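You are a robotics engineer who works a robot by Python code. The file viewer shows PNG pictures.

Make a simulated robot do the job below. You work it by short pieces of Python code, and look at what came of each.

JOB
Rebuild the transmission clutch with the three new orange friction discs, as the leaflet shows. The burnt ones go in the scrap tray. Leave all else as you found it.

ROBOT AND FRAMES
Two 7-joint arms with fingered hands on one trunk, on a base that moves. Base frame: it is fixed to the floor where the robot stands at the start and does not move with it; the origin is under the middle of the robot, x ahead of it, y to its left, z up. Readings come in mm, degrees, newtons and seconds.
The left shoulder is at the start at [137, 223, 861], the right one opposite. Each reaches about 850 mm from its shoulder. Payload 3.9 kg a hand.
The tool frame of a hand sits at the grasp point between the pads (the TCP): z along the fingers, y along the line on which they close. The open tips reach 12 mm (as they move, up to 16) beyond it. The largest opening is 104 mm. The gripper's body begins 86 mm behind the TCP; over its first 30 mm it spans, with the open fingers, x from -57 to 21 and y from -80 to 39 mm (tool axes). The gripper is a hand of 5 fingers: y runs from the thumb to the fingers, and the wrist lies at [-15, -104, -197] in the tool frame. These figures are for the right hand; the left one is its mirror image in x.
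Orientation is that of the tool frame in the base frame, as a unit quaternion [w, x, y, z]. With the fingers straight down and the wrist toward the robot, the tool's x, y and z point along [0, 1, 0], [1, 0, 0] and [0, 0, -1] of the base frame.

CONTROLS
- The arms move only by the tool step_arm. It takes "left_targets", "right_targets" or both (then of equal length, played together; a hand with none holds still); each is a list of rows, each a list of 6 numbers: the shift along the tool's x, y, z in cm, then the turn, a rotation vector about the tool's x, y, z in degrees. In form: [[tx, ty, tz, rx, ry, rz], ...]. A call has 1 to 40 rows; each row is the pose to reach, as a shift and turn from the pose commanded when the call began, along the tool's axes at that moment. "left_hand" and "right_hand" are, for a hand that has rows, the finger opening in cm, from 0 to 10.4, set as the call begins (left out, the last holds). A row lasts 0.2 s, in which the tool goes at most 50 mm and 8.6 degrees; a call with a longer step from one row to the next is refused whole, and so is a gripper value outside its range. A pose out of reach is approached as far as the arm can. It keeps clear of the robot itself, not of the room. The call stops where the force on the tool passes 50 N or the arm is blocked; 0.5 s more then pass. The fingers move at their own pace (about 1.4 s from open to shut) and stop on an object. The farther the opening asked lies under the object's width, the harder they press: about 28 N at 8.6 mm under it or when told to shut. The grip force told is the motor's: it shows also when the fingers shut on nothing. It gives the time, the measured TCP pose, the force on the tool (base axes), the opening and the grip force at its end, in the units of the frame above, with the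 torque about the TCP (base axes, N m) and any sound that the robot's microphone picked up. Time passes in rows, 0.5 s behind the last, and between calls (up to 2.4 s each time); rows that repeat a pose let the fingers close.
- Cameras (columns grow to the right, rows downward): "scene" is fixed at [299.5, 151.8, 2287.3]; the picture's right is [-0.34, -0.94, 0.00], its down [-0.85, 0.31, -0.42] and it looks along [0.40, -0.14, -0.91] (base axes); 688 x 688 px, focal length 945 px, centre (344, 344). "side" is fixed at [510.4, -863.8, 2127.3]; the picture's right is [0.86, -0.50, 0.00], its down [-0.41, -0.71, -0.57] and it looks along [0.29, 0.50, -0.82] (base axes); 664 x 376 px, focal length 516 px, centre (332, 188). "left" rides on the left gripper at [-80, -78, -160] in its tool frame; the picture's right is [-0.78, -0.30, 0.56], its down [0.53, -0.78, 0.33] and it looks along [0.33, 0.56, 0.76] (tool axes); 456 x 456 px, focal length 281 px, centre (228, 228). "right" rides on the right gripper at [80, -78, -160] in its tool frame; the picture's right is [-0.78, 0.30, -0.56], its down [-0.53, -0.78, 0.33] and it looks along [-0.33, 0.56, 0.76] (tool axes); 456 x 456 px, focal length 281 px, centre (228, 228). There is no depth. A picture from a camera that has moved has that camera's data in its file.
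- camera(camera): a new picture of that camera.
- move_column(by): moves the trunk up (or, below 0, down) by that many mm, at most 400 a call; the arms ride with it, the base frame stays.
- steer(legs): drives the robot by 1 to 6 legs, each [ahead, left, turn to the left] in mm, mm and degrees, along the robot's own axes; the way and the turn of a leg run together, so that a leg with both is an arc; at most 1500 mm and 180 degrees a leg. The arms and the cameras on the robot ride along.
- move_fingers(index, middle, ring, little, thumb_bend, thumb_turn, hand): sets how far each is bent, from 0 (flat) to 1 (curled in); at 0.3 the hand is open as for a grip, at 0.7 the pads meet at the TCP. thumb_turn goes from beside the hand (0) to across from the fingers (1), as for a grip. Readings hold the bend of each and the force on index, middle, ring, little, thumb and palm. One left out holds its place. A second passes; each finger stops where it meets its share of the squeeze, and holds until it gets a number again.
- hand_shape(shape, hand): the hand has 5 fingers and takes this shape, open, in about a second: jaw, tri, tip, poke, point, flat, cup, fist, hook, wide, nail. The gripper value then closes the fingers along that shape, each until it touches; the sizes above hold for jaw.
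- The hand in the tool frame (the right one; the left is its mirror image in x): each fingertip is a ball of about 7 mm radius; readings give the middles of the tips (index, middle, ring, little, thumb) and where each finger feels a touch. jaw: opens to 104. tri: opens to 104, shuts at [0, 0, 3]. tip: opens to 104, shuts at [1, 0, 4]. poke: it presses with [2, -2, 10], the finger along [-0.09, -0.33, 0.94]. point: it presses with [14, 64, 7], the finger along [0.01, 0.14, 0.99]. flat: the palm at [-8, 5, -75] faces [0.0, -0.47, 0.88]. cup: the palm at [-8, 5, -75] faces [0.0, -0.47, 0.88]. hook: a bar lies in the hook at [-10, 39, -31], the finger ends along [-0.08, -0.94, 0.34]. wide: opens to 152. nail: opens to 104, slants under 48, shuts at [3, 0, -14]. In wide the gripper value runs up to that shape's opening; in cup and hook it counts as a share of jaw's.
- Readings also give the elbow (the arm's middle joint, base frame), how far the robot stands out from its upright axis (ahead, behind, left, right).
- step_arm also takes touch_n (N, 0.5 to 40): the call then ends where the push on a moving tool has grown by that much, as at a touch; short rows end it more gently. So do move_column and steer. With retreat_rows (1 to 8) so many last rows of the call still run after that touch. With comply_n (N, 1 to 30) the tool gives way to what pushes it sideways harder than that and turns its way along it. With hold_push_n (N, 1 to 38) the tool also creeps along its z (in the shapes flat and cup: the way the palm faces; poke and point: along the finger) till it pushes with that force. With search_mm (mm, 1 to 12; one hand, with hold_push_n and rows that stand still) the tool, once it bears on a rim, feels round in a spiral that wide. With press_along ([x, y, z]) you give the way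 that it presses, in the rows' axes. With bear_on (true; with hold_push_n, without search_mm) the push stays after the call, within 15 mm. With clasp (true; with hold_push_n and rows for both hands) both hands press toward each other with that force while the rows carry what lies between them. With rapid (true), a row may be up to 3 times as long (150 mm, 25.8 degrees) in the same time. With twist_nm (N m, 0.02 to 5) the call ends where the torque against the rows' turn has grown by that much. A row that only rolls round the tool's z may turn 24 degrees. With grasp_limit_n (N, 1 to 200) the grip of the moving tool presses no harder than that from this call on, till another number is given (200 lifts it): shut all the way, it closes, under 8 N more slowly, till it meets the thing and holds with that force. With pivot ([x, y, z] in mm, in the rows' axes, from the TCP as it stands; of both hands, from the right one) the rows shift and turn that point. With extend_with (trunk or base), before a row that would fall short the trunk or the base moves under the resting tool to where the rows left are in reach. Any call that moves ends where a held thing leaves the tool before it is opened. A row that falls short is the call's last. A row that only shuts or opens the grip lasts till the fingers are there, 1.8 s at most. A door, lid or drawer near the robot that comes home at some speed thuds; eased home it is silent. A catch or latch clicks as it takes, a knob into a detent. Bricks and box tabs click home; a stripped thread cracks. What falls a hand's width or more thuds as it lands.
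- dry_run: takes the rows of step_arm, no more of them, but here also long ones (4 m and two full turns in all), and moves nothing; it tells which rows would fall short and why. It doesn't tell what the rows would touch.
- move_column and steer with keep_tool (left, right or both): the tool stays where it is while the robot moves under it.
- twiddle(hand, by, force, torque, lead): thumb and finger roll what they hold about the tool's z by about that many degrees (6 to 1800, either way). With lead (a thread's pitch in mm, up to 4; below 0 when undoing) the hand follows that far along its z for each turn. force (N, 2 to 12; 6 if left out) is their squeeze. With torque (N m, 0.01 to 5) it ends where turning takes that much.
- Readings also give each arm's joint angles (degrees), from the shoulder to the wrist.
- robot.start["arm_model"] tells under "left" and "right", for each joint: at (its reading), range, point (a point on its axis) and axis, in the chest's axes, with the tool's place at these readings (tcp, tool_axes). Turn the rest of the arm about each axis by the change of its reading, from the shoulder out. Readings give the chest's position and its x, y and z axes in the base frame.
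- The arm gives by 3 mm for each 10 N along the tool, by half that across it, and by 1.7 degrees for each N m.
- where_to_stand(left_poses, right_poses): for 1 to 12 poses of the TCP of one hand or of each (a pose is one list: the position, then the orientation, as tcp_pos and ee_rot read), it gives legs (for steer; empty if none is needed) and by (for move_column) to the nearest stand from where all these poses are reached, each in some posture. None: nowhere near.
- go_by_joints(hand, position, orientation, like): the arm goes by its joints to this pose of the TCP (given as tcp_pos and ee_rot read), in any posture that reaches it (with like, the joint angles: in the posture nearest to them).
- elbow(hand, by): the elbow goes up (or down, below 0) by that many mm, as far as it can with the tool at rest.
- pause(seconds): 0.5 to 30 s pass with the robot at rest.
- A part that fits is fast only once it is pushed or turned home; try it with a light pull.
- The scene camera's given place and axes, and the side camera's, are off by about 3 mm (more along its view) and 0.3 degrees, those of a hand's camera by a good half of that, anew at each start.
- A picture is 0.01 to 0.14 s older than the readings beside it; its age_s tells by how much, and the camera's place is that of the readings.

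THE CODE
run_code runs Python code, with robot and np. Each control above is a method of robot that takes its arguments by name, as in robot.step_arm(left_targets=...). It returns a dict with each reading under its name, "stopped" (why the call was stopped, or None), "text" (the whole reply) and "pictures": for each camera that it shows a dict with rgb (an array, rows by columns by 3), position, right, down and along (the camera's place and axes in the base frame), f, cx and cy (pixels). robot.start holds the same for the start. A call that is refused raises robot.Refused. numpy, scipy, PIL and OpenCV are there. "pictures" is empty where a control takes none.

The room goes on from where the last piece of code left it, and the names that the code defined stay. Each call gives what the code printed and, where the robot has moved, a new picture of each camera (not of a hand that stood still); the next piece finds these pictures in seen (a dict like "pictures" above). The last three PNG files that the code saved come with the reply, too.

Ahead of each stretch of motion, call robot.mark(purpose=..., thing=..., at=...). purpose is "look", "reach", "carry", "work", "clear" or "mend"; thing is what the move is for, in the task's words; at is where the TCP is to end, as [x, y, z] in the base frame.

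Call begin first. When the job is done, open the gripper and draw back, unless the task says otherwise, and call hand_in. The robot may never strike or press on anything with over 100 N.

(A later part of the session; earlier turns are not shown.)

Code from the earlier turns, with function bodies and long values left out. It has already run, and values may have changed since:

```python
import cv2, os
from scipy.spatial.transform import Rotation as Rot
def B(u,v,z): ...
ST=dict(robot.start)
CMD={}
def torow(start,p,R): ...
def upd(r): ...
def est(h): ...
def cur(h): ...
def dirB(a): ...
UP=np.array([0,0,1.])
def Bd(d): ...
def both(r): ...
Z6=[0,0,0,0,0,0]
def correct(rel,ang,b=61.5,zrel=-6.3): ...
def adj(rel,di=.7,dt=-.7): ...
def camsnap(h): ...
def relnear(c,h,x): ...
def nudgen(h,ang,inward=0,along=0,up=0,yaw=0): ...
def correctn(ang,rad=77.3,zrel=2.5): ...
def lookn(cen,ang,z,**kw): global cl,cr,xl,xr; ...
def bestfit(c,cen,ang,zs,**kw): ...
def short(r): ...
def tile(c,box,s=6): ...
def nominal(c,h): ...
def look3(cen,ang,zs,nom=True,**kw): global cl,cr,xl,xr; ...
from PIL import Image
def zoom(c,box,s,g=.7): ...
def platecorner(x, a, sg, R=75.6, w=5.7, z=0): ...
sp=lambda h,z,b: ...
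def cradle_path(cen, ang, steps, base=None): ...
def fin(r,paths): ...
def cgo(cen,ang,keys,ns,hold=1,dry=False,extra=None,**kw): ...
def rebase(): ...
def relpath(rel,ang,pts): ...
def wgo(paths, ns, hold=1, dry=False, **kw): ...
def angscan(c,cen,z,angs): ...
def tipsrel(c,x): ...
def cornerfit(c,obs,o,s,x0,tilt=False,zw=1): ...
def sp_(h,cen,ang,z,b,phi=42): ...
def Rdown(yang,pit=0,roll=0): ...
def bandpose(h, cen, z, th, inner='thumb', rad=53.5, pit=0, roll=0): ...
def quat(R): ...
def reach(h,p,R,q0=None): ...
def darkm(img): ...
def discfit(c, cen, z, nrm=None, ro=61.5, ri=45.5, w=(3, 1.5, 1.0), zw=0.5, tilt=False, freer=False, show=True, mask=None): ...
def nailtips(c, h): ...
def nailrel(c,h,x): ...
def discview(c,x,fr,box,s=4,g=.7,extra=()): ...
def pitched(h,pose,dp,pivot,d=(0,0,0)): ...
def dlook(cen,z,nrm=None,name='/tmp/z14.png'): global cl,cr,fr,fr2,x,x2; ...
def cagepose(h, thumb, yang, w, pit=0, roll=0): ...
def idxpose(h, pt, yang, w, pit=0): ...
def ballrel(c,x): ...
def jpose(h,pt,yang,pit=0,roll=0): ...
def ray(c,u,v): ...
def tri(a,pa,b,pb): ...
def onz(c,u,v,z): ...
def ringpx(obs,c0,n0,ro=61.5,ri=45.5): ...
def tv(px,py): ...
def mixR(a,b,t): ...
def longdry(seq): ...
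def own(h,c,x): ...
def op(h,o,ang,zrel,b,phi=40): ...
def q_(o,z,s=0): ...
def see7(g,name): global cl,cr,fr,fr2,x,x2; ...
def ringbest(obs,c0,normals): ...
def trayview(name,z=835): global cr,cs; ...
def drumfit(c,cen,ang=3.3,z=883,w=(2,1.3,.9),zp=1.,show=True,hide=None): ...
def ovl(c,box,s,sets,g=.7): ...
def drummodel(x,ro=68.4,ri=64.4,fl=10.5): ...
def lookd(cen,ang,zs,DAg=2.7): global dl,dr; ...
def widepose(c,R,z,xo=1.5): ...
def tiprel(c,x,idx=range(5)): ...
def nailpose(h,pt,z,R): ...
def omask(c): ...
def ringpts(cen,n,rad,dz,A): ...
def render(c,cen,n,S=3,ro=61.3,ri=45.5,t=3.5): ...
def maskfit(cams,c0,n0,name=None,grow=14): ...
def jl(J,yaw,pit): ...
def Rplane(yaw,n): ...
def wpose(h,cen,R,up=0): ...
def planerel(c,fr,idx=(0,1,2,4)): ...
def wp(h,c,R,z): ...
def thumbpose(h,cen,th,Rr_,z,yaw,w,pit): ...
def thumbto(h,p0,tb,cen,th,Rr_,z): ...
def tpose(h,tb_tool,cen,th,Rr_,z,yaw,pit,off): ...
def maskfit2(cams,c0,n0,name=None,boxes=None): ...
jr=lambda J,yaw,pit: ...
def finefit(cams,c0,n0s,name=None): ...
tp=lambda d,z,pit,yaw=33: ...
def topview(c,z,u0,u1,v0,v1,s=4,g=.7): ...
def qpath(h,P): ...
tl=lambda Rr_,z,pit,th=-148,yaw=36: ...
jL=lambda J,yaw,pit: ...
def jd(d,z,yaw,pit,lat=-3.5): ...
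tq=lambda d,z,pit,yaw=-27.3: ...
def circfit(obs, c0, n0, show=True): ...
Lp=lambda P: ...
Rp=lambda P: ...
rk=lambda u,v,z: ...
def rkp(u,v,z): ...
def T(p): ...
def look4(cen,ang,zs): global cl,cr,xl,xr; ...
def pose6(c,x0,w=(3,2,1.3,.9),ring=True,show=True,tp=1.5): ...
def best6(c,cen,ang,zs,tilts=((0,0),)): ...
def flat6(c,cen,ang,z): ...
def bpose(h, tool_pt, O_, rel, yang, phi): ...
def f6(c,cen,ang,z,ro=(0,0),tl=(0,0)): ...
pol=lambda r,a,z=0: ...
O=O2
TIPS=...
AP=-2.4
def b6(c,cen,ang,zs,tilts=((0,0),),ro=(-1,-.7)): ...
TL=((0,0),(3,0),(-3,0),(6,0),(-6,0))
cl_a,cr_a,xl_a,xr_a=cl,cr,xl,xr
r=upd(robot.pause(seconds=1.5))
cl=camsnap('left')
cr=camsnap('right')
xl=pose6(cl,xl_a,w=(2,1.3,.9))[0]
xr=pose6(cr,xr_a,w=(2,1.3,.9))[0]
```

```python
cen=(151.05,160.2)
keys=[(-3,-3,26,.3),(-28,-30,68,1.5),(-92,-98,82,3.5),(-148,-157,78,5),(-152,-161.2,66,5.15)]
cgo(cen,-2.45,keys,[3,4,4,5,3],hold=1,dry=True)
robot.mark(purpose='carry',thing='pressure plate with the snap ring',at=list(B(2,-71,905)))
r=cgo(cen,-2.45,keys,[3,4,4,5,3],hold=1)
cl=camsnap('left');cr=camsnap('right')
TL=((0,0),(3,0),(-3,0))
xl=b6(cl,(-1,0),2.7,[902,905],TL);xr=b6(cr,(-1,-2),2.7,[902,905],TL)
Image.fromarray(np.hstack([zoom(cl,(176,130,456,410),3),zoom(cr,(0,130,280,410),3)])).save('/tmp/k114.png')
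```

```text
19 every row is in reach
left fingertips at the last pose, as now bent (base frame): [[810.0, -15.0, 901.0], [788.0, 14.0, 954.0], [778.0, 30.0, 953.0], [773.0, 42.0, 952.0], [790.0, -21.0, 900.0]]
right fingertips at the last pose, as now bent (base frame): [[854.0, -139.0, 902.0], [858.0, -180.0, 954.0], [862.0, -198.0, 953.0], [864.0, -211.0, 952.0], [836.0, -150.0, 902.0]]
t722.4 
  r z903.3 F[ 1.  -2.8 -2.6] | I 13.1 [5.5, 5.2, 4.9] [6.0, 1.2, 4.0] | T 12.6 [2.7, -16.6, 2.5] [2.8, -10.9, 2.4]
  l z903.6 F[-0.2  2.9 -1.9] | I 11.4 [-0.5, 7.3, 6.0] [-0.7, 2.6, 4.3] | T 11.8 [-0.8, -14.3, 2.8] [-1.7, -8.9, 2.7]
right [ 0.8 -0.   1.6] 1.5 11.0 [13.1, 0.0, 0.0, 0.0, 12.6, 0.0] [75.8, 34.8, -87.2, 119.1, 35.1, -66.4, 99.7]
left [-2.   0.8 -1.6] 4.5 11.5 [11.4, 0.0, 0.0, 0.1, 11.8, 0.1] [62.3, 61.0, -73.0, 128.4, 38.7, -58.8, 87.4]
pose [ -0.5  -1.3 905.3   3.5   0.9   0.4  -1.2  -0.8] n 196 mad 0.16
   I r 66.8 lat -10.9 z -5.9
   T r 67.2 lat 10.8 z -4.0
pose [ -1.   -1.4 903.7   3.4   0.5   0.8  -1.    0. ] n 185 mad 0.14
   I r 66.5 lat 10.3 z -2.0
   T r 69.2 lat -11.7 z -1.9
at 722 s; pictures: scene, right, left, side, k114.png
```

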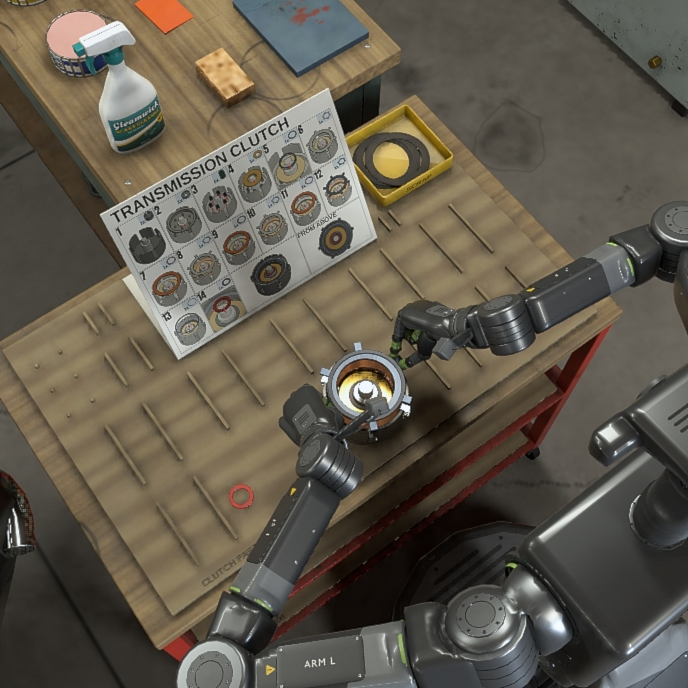

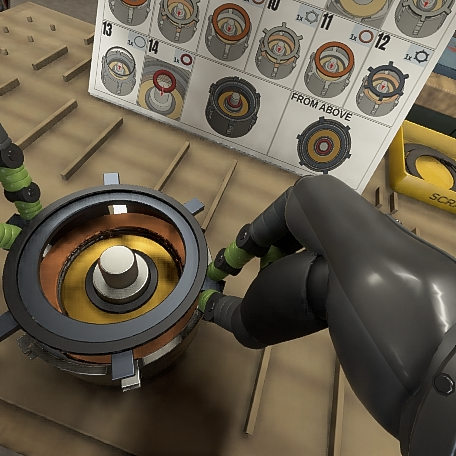

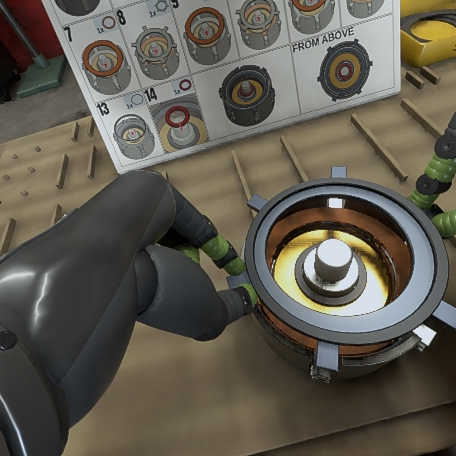

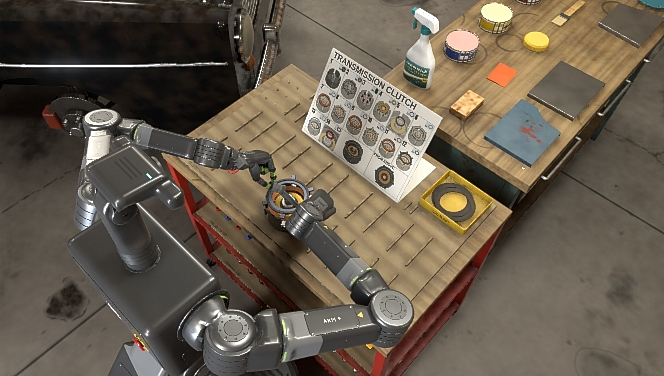

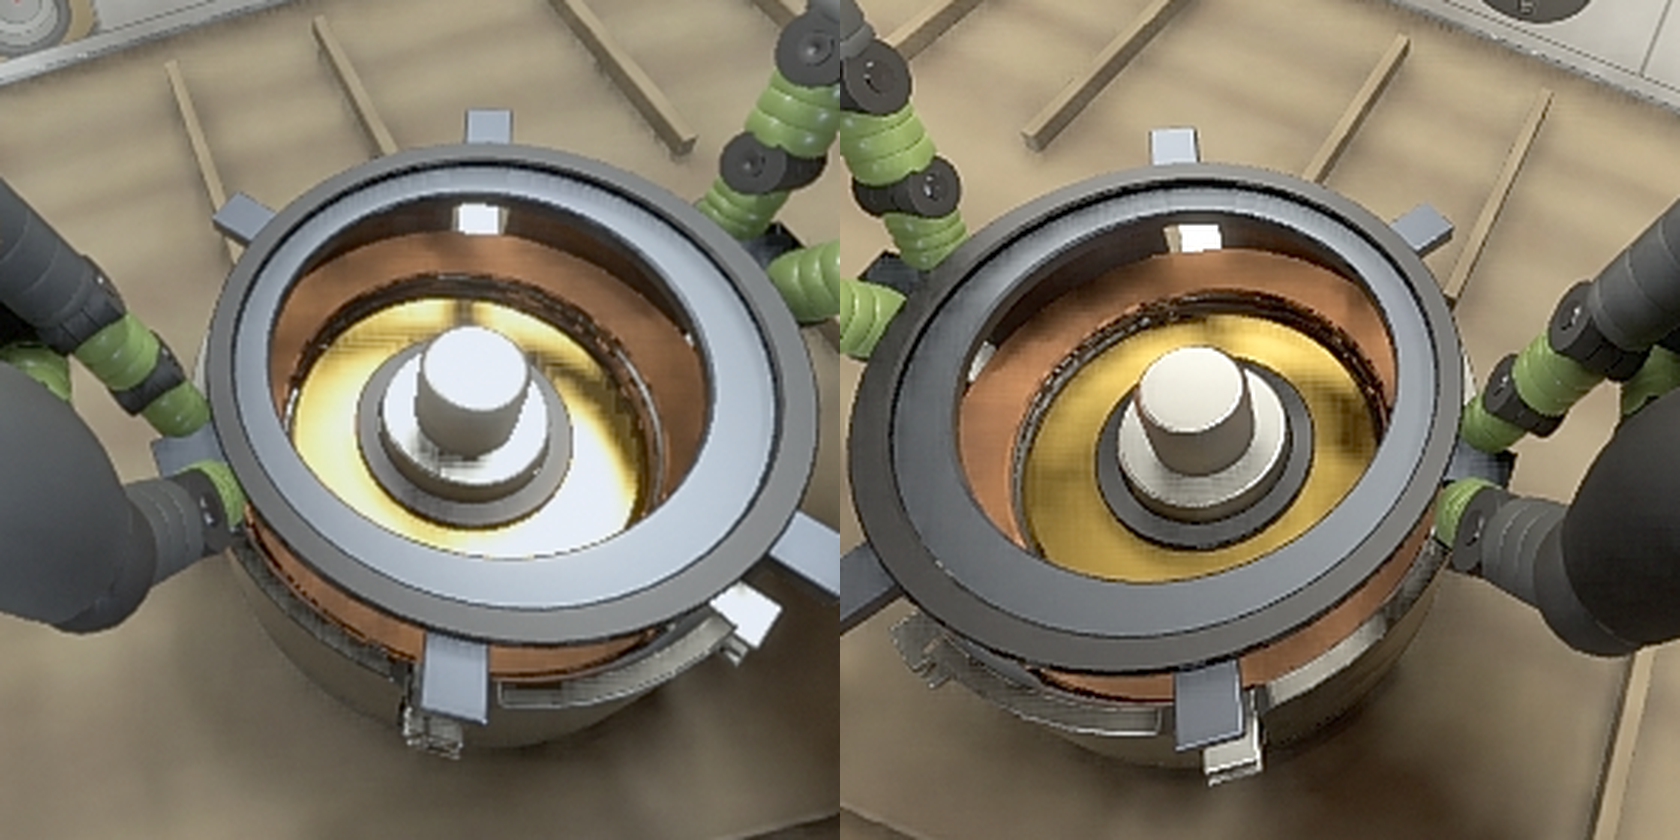

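```python
dl=drumfit(cl,(-.5,-1),2.7,883,hide=xl[:4]);dr=drumfit(cr,(-.5,-2.5),2.7,883,hide=xr[:4])
print('drum minus plate L',(dl-xl[:4]).round(1),'R',(dr-xr[:4]).round(1))
```

```text
drum [ -1.   -3.  882.8   1.3] n 40 mad 0.21
drum [ -1.1  -1.7 883.    2.5] n 41 mad 0.32
drum minus plate L [ -0.5  -1.8 -22.5  -2.2] R [ -0.   -0.3 -20.7  -0.9]
at 722 s; pictures: none, as the robot has not moved
```

```python
def ov(c,x,z,s=4.6,R=85,circ=(),tabs=True):
    im,f=topview(c,z,x[0]-R,x[0]+R,x[1]-R,x[1]+R,s=s,g=.6)
    F=lambda u,v:(int(((x[1]+R-v)*s)*16),int(((x[0]+R-u)*s)*16))
    for rr in circ: cv2.circle(im,F(x[0],x[1]),int(rr*s*16),(0,255,0),1,cv2.LINE_AA,4)
    if tabs:
        for a in np.arange(30,390,60)+x[3]:
            e=pol(1,a)[:2];t=pol(1,a+90)[:2];pts=[x[:2]+rr*e+l*t for rr,l in((61,5.7),(75.6,5.7),(75.6,-5.7),(61,-5.7))]
            cv2.polylines(im,[np.array([F(*p) for p in pts])],False,(255,0,0),1,cv2.LINE_AA,4)
    return im
Image.fromarray(np.vstack([np.hstack([ov(c,x,883,circ=(64.4,68.4)),ov(c,x,866.5,circ=())]) for c,x in((cl,xl),(cr,xr))])).save('/tmp/k115.png')
Image.fromarray(np.vstack([np.hstack([ov(c,x,897,s=8,R=30,circ=(12,),tabs=False),ov(c,x,875,s=8,R=30,circ=(20,),tabs=False),ov(c,x,862,s=8,R=30,circ=(25.5,),tabs=False)]) for c,x in((cl,xl),(cr,xr))])).save('/tmp/k116.png')
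```

```text
at 722 s; pictures: k115.png, k116.png
```

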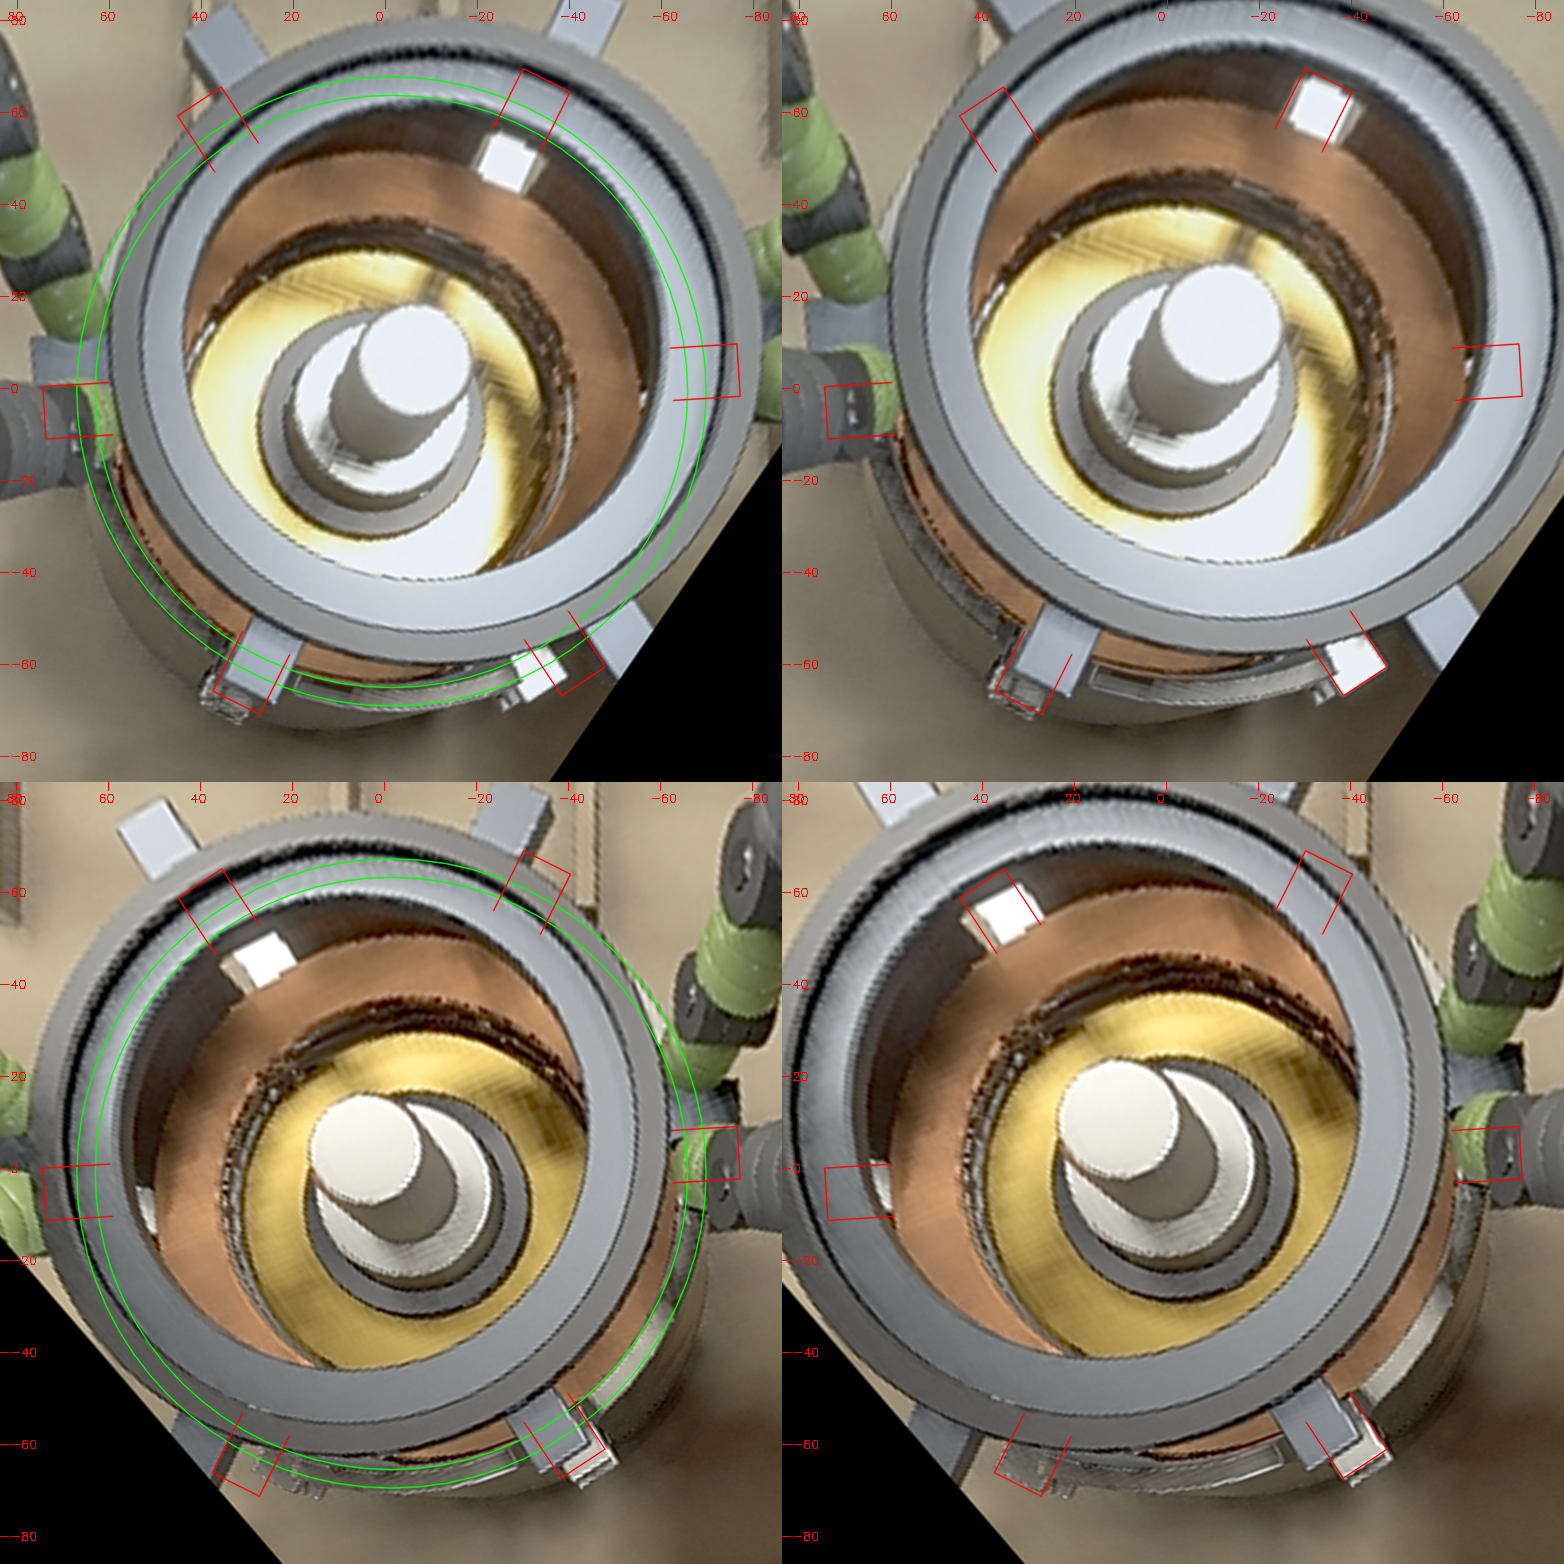

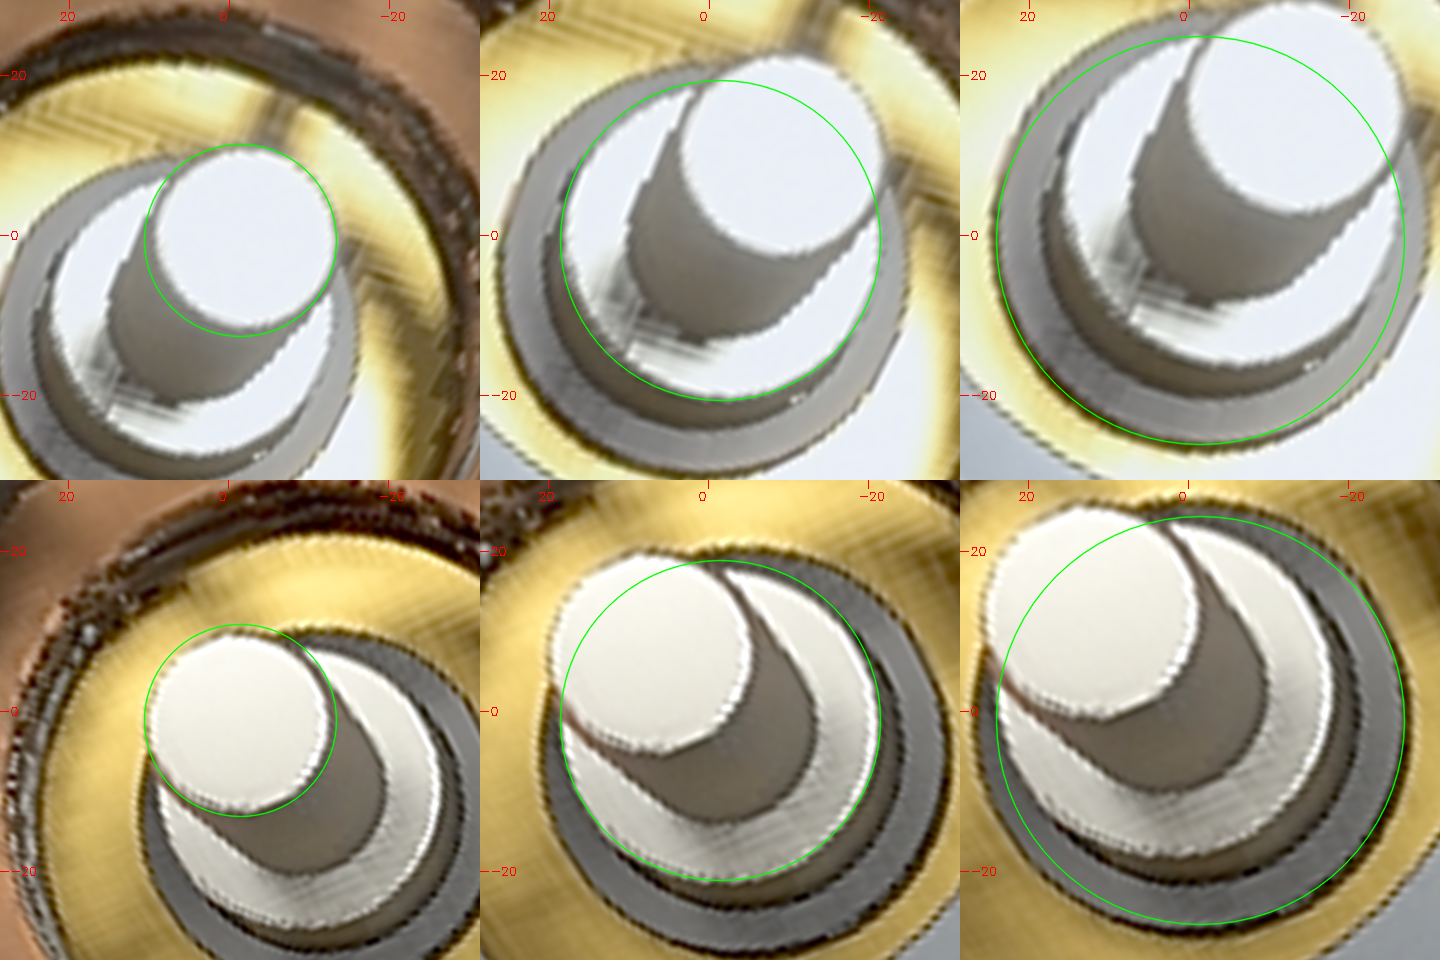

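```python
robot.mark(purpose='carry',thing='pressure plate with the snap ring',at=list(CMD['right'][0]-6*UP))
r=cgo((-.7,-1.3),3.45,[(.2,0,-6,-.5,.6)],[3],hold=1,grasp_limit_n=7)
cl=camsnap('left');cr=camsnap('right')
xl=b6(cl,(-.5,-1.3),3,[896,899],TL);xr=b6(cr,(-.8,-1.4),3,[896,899],TL)
Image.fromarray(np.vstack([np.hstack([ov(c,x,897,s=8,R=30,circ=(12,),tabs=False),ov(c,x,875,s=8,R=30,circ=(20,),tabs=False),ov(c,x,866.5,s=480/170,R=85)[:480,:480]]) for c,x in((cl,xl),(cr,xr))])).save('/tmp/k117.png')
Image.fromarray(np.hstack([zoom(cl,(176,130,456,410),3),zoom(cr,(0,130,280,410),3)])).save('/tmp/k118.png')
```

```text
t723.4 
  r z896.9 F[ 0.2  0.5 -0.9] | I 8.0 [0.2, 6.1, 5.0] [1.4, 2.3, 3.9] | T 8.0 [1.6, -14.8, 2.2] [0.4, -10.1, 4.6]
  l z897.3 F[ 0.6 -1.3 -1.5] | I 7.6 [-1.1, 7.6, 5.4] [0.3, 2.6, 3.1] | T 7.4 [-0.8, -14.3, 2.8] [-0.9, -7.8, 3.3]
right [-1.1  0.8  0.7] 2.6 7.7 [8.0, 0.0, 0.0, 0.1, 8.0, 0.0] [74.8, 34.7, -87.5, 119.2, 33.9, -66.4, 100.3]
left [-1.  -1.4 -1.2] 4.0 7.1 [7.6, 0.0, 0.0, 0.1, 7.4, 0.0] [61.7, 60.7, -73.2, 127.4, 38.4, -57.5, 86.7]
pose [  0.7  -1.8 897.7   2.3   4.1   0.   -1.3  -1. ] n 186 mad 0.15
   I r 67.8 lat -10.2 z -3.9
   T r 68.3 lat 11.8 z -4.0
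pose [  0.3  -4.3 898.7   2.5   4.2   0.7  -0.9  -0.1] n 196 mad 0.16
   I r 68.3 lat 10.1 z -4.0
   T r 67.7 lat -11.0 z -3.0
at 723 s; pictures: scene, right, left, side, k117.png, k118.png
```

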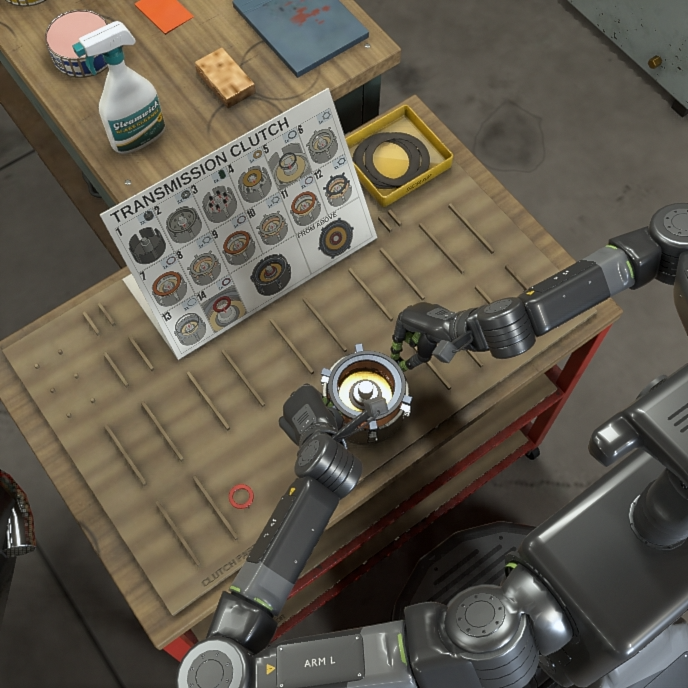

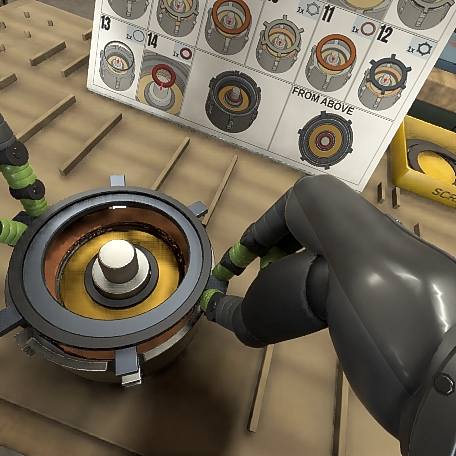

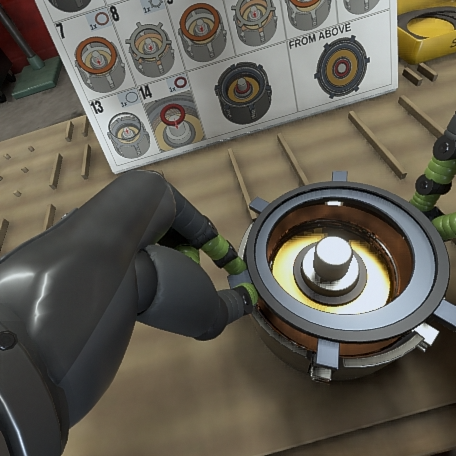

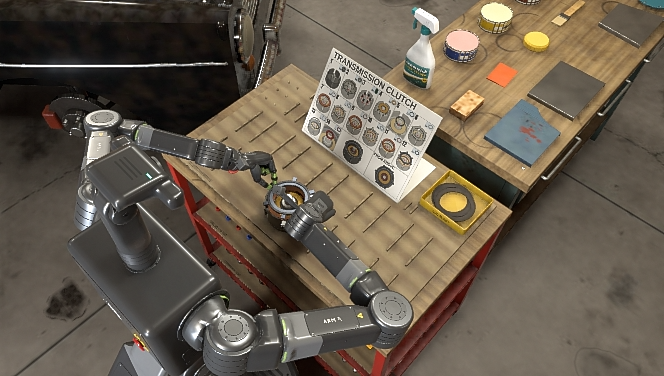

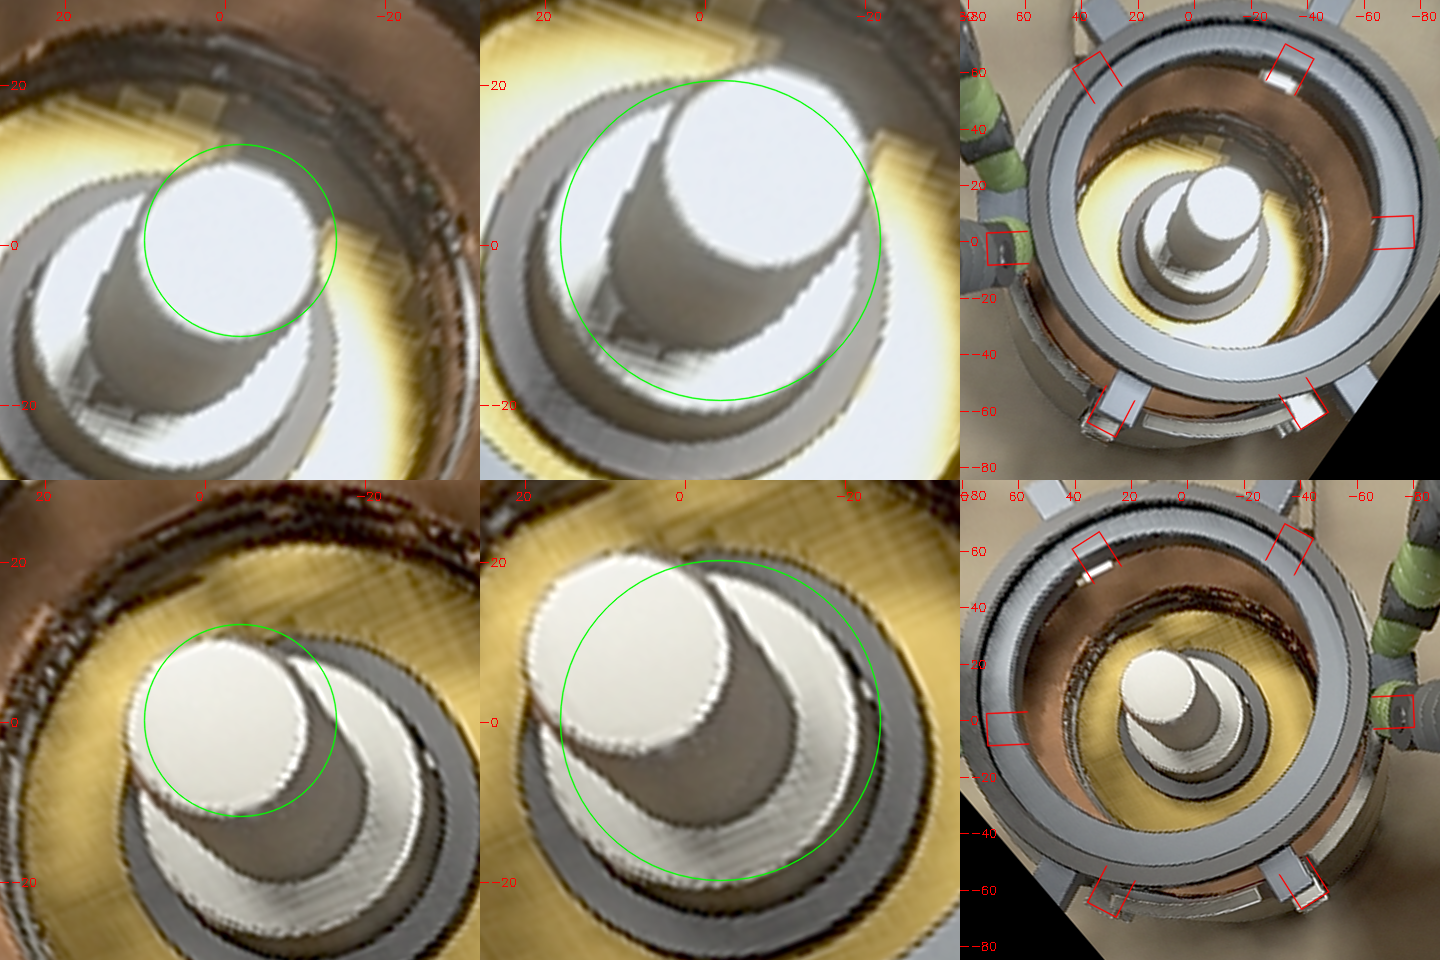

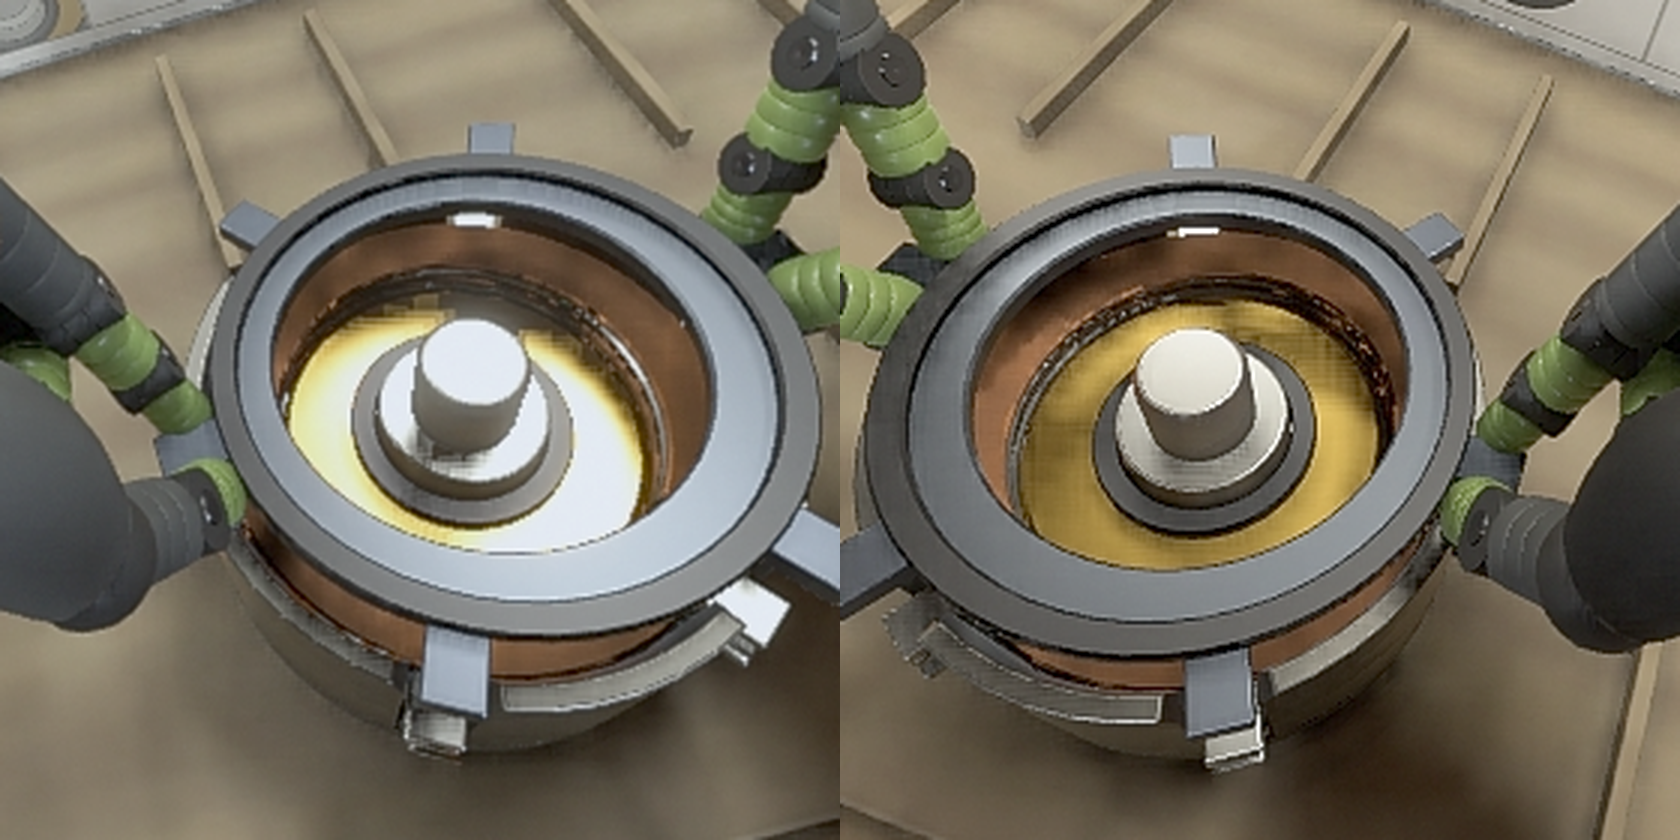

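```python
cP=B(.5,-3,894.5);Q=Rot.from_rotvec(np.radians(-2.8)*dirB(92.5));Q=Rot.from_euler('z',.3,degrees=True)*Q
W={h:[(cP+Q.apply(CMD[h][0]-cP)+Bd((-.7,2.2,-1)),Q*CMD[h][1])] for h in O}
r=wgo(W,[2],hold=0)
cl=camsnap('left');cr=camsnap('right')
xl=b6(cl,(-.2,0),2.7,[896,898],((0,0),(2,0),(4,0)));xr=b6(cr,(-.5,-2),2.7,[896,898],((0,0),(2,0),(4,0)))
Image.fromarray(np.vstack([np.hstack([ov(c,x,897,s=8,R=30,circ=(12,),tabs=False),ov(c,x,875,s=8,R=30,circ=(20,),tabs=False),ov(c,x,866.5,s=480/170,R=85)[:480,:480]]) for c,x in((cl,xl),(cr,xr))])).save('/tmp/k119.png')
```

```text
t724.3 
  r z897.4 F[-1.1  0.2 -1.6] | I 7.5 [0.2, 6.1, 5.0] [0.4, 2.1, 3.7] | T 7.6 [1.6, -14.8, 2.2] [1.7, -10.4, 3.9]
  l z895.9 F[ 0.9 -0.9 -3. ] | I 7.2 [-0.8, 7.5, 3.7] [-1.2, 3.0, 3.8] | T 7.1 [-2.2, -13.6, 3.5] [-2.1, -9.2, 3.9]
right [0.2 1.1 1.5] 2.0 6.8 [7.5, 0.1, 0.0, 0.0, 7.6, 0.0] [73.7, 34.5, -88.0, 120.2, 28.8, -66.8, 101.6]
left [-0.6 -0.4 -2. ] 3.9 6.9 [7.2, 0.0, 0.0, 0.0, 7.1, 0.0] [59.7, 61.6, -73.1, 128.9, 33.0, -56.8, 88.8]
pose [  0.7   0.8 898.    2.5   1.   -0.6  -1.3  -1. ] n 187 mad 0.15
   I r 69.3 lat -11.8 z -2.9
   T r 67.1 lat 9.2 z -4.3
pose [ -1.3  -2.8 896.8   3.    0.4   0.5  -1.    0. ] n 188 mad 0.14
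   I r 69.3 lat 9.8 z -4.0
   T r 68.4 lat -11.3 z -2.7
at 724 s; pictures: scene, right, left, side, k119.png
```

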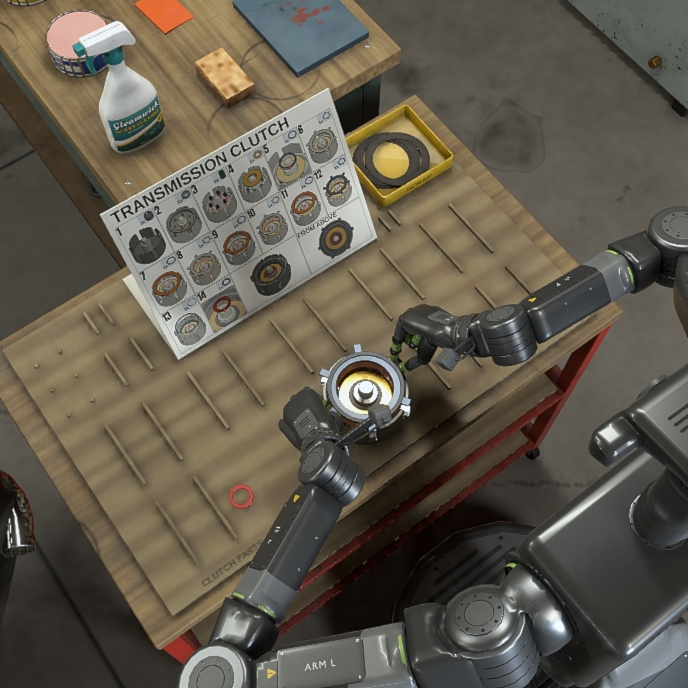

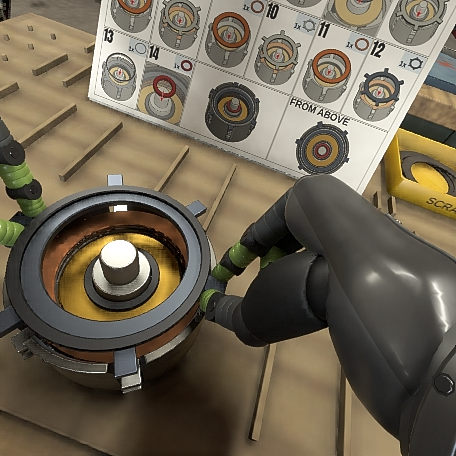

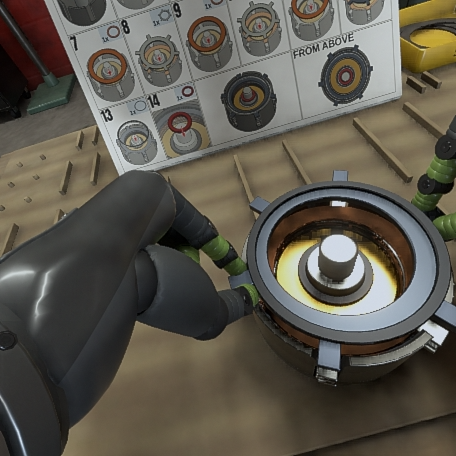

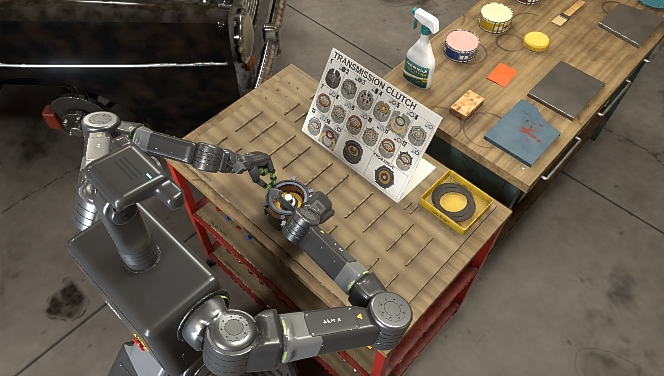

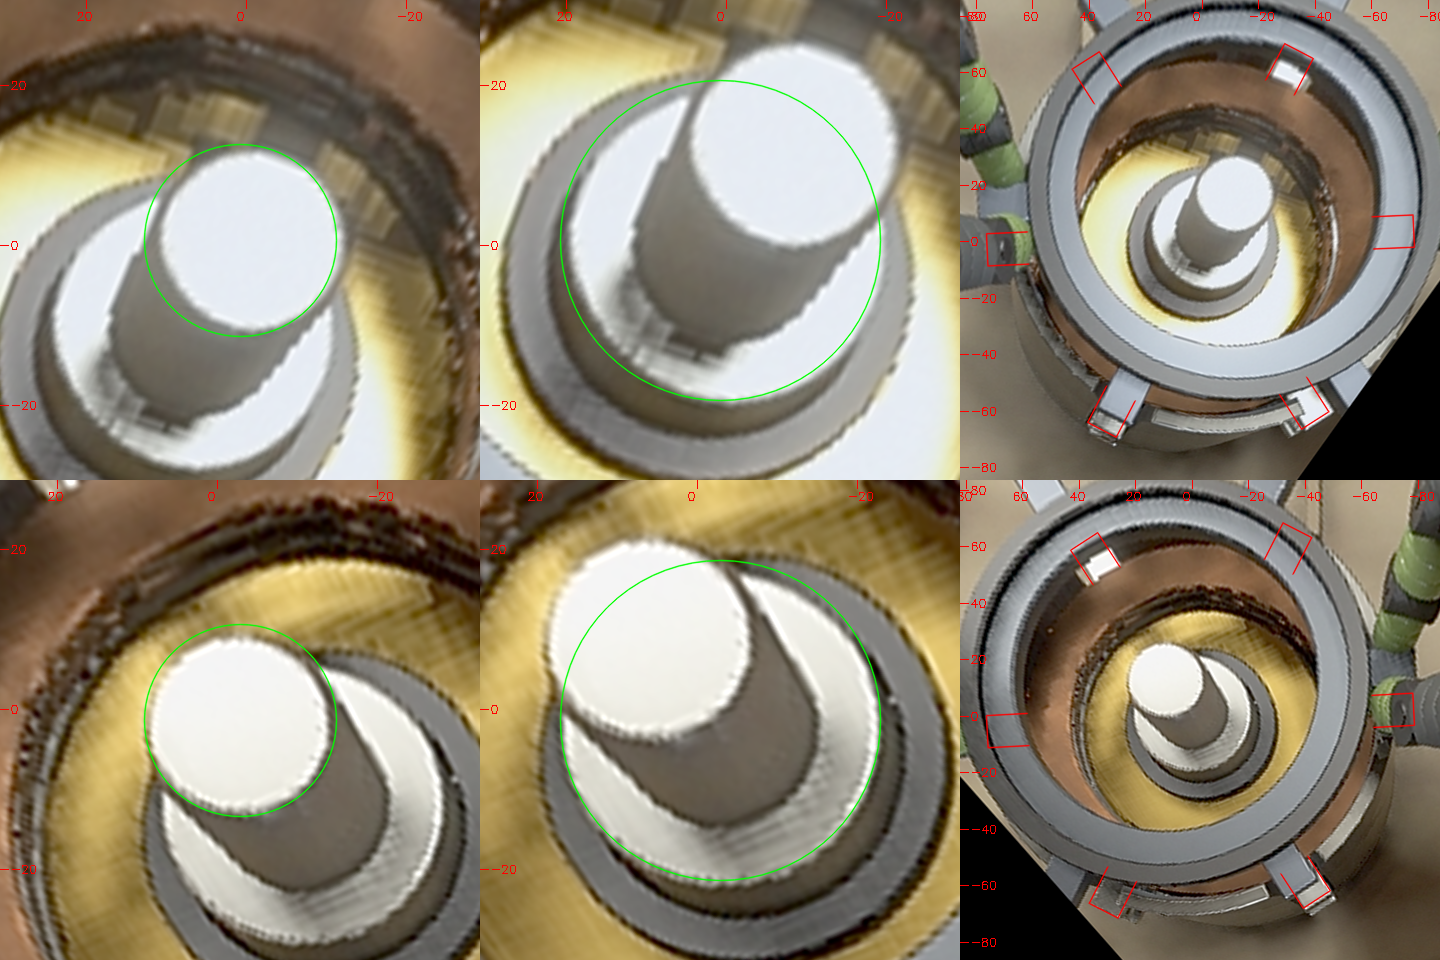

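```python
robot.mark(purpose='clear',thing='pressure plate with the snap ring',at=list(CMD['right'][0]+4*UP))
rows={h:[Z6,torow(CMD[h],CMD[h][0]+2*UP,CMD[h][1]),torow(CMD[h],CMD[h][0]+4*UP,CMD[h][1])] for h in O}
r=upd(robot.step_arm(right_targets=rows['right'],left_targets=rows['left'],right_hand=4.0,left_hand=4.0));both(r)
for h in O: CMD[h]=(CMD[h][0]+4*UP,CMD[h][1]) if r['stopped'] is None else est(h)
print(r['text'][-400:])
cl=camsnap('left');cr=camsnap('right')
xl=b6(cl,(0,0),2.7,[874.8,877]);xr=b6(cr,(-1,-2),2.7,[874.8,877])
Image.fromarray(np.hstack([zoom(cl,(196,150,456,410),3),zoom(cr,(0,150,260,410),3)])).save('/tmp/k120.png')
```

```text
t 726.3 
  right [  6.9 -72.6 902. ] F_B [-0.32 -0.01 -0.5 ] M [0.04, 0.02, -0.01] ff [0.1, 0.0, 0.1, 0.0, 0.0, 0.0]
      tip [-0.2, 28.0, 4.3] touch None
      tip [-0.5, -27.7, 3.0] touch None
  left [ -0.9  72.  900.8] F_B [-0.03 -0.1   0.2 ] M [-0.02, 0.0, 0.0] ff [0.0, 0.0, 0.1, 0.0, 0.0, 0.1]
      tip [0.1, 27.6, 3.4] touch None
      tip [0.0, -28.3, 3.7] touch None
, 1069.3]
left joints allow a turn about the tool's z of: [40.0, -100.0]
right joints allow a turn about the tool's z of: [100.0, -360.0]
trunk travel left (down, up): [-275.0, 116.0]
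robot x, y, heading: [421.3, -285.3, 16.8]
stands out: [500.0, 381.0, 572.0, 454.0]
chest position: [405.8, -287.7, 1159.5]
chest axes: [[0.9562, 0.288, -0.0515], [-0.2884, 0.9575, -0.0007], [0.0491, 0.0155, 0.9987]]
pose [ -2.7  -1.  877.7   2.9  -0.3  -0.4   1.8  -0. ] n 197 mad 0.16
   I r 73.1 lat -34.3 z 23.0
   T r 70.6 lat 21.3 z 18.1
pose [ -1.1  -3.8 876.3   3.2  -0.3   0.1   2.    1.8] n 210 mad 0.15
   I r 69.7 lat 33.7 z 23.2
   T r 68.3 lat -21.9 z 19.9
at 726 s; pictures: scene, right, left, side, k120.png
```

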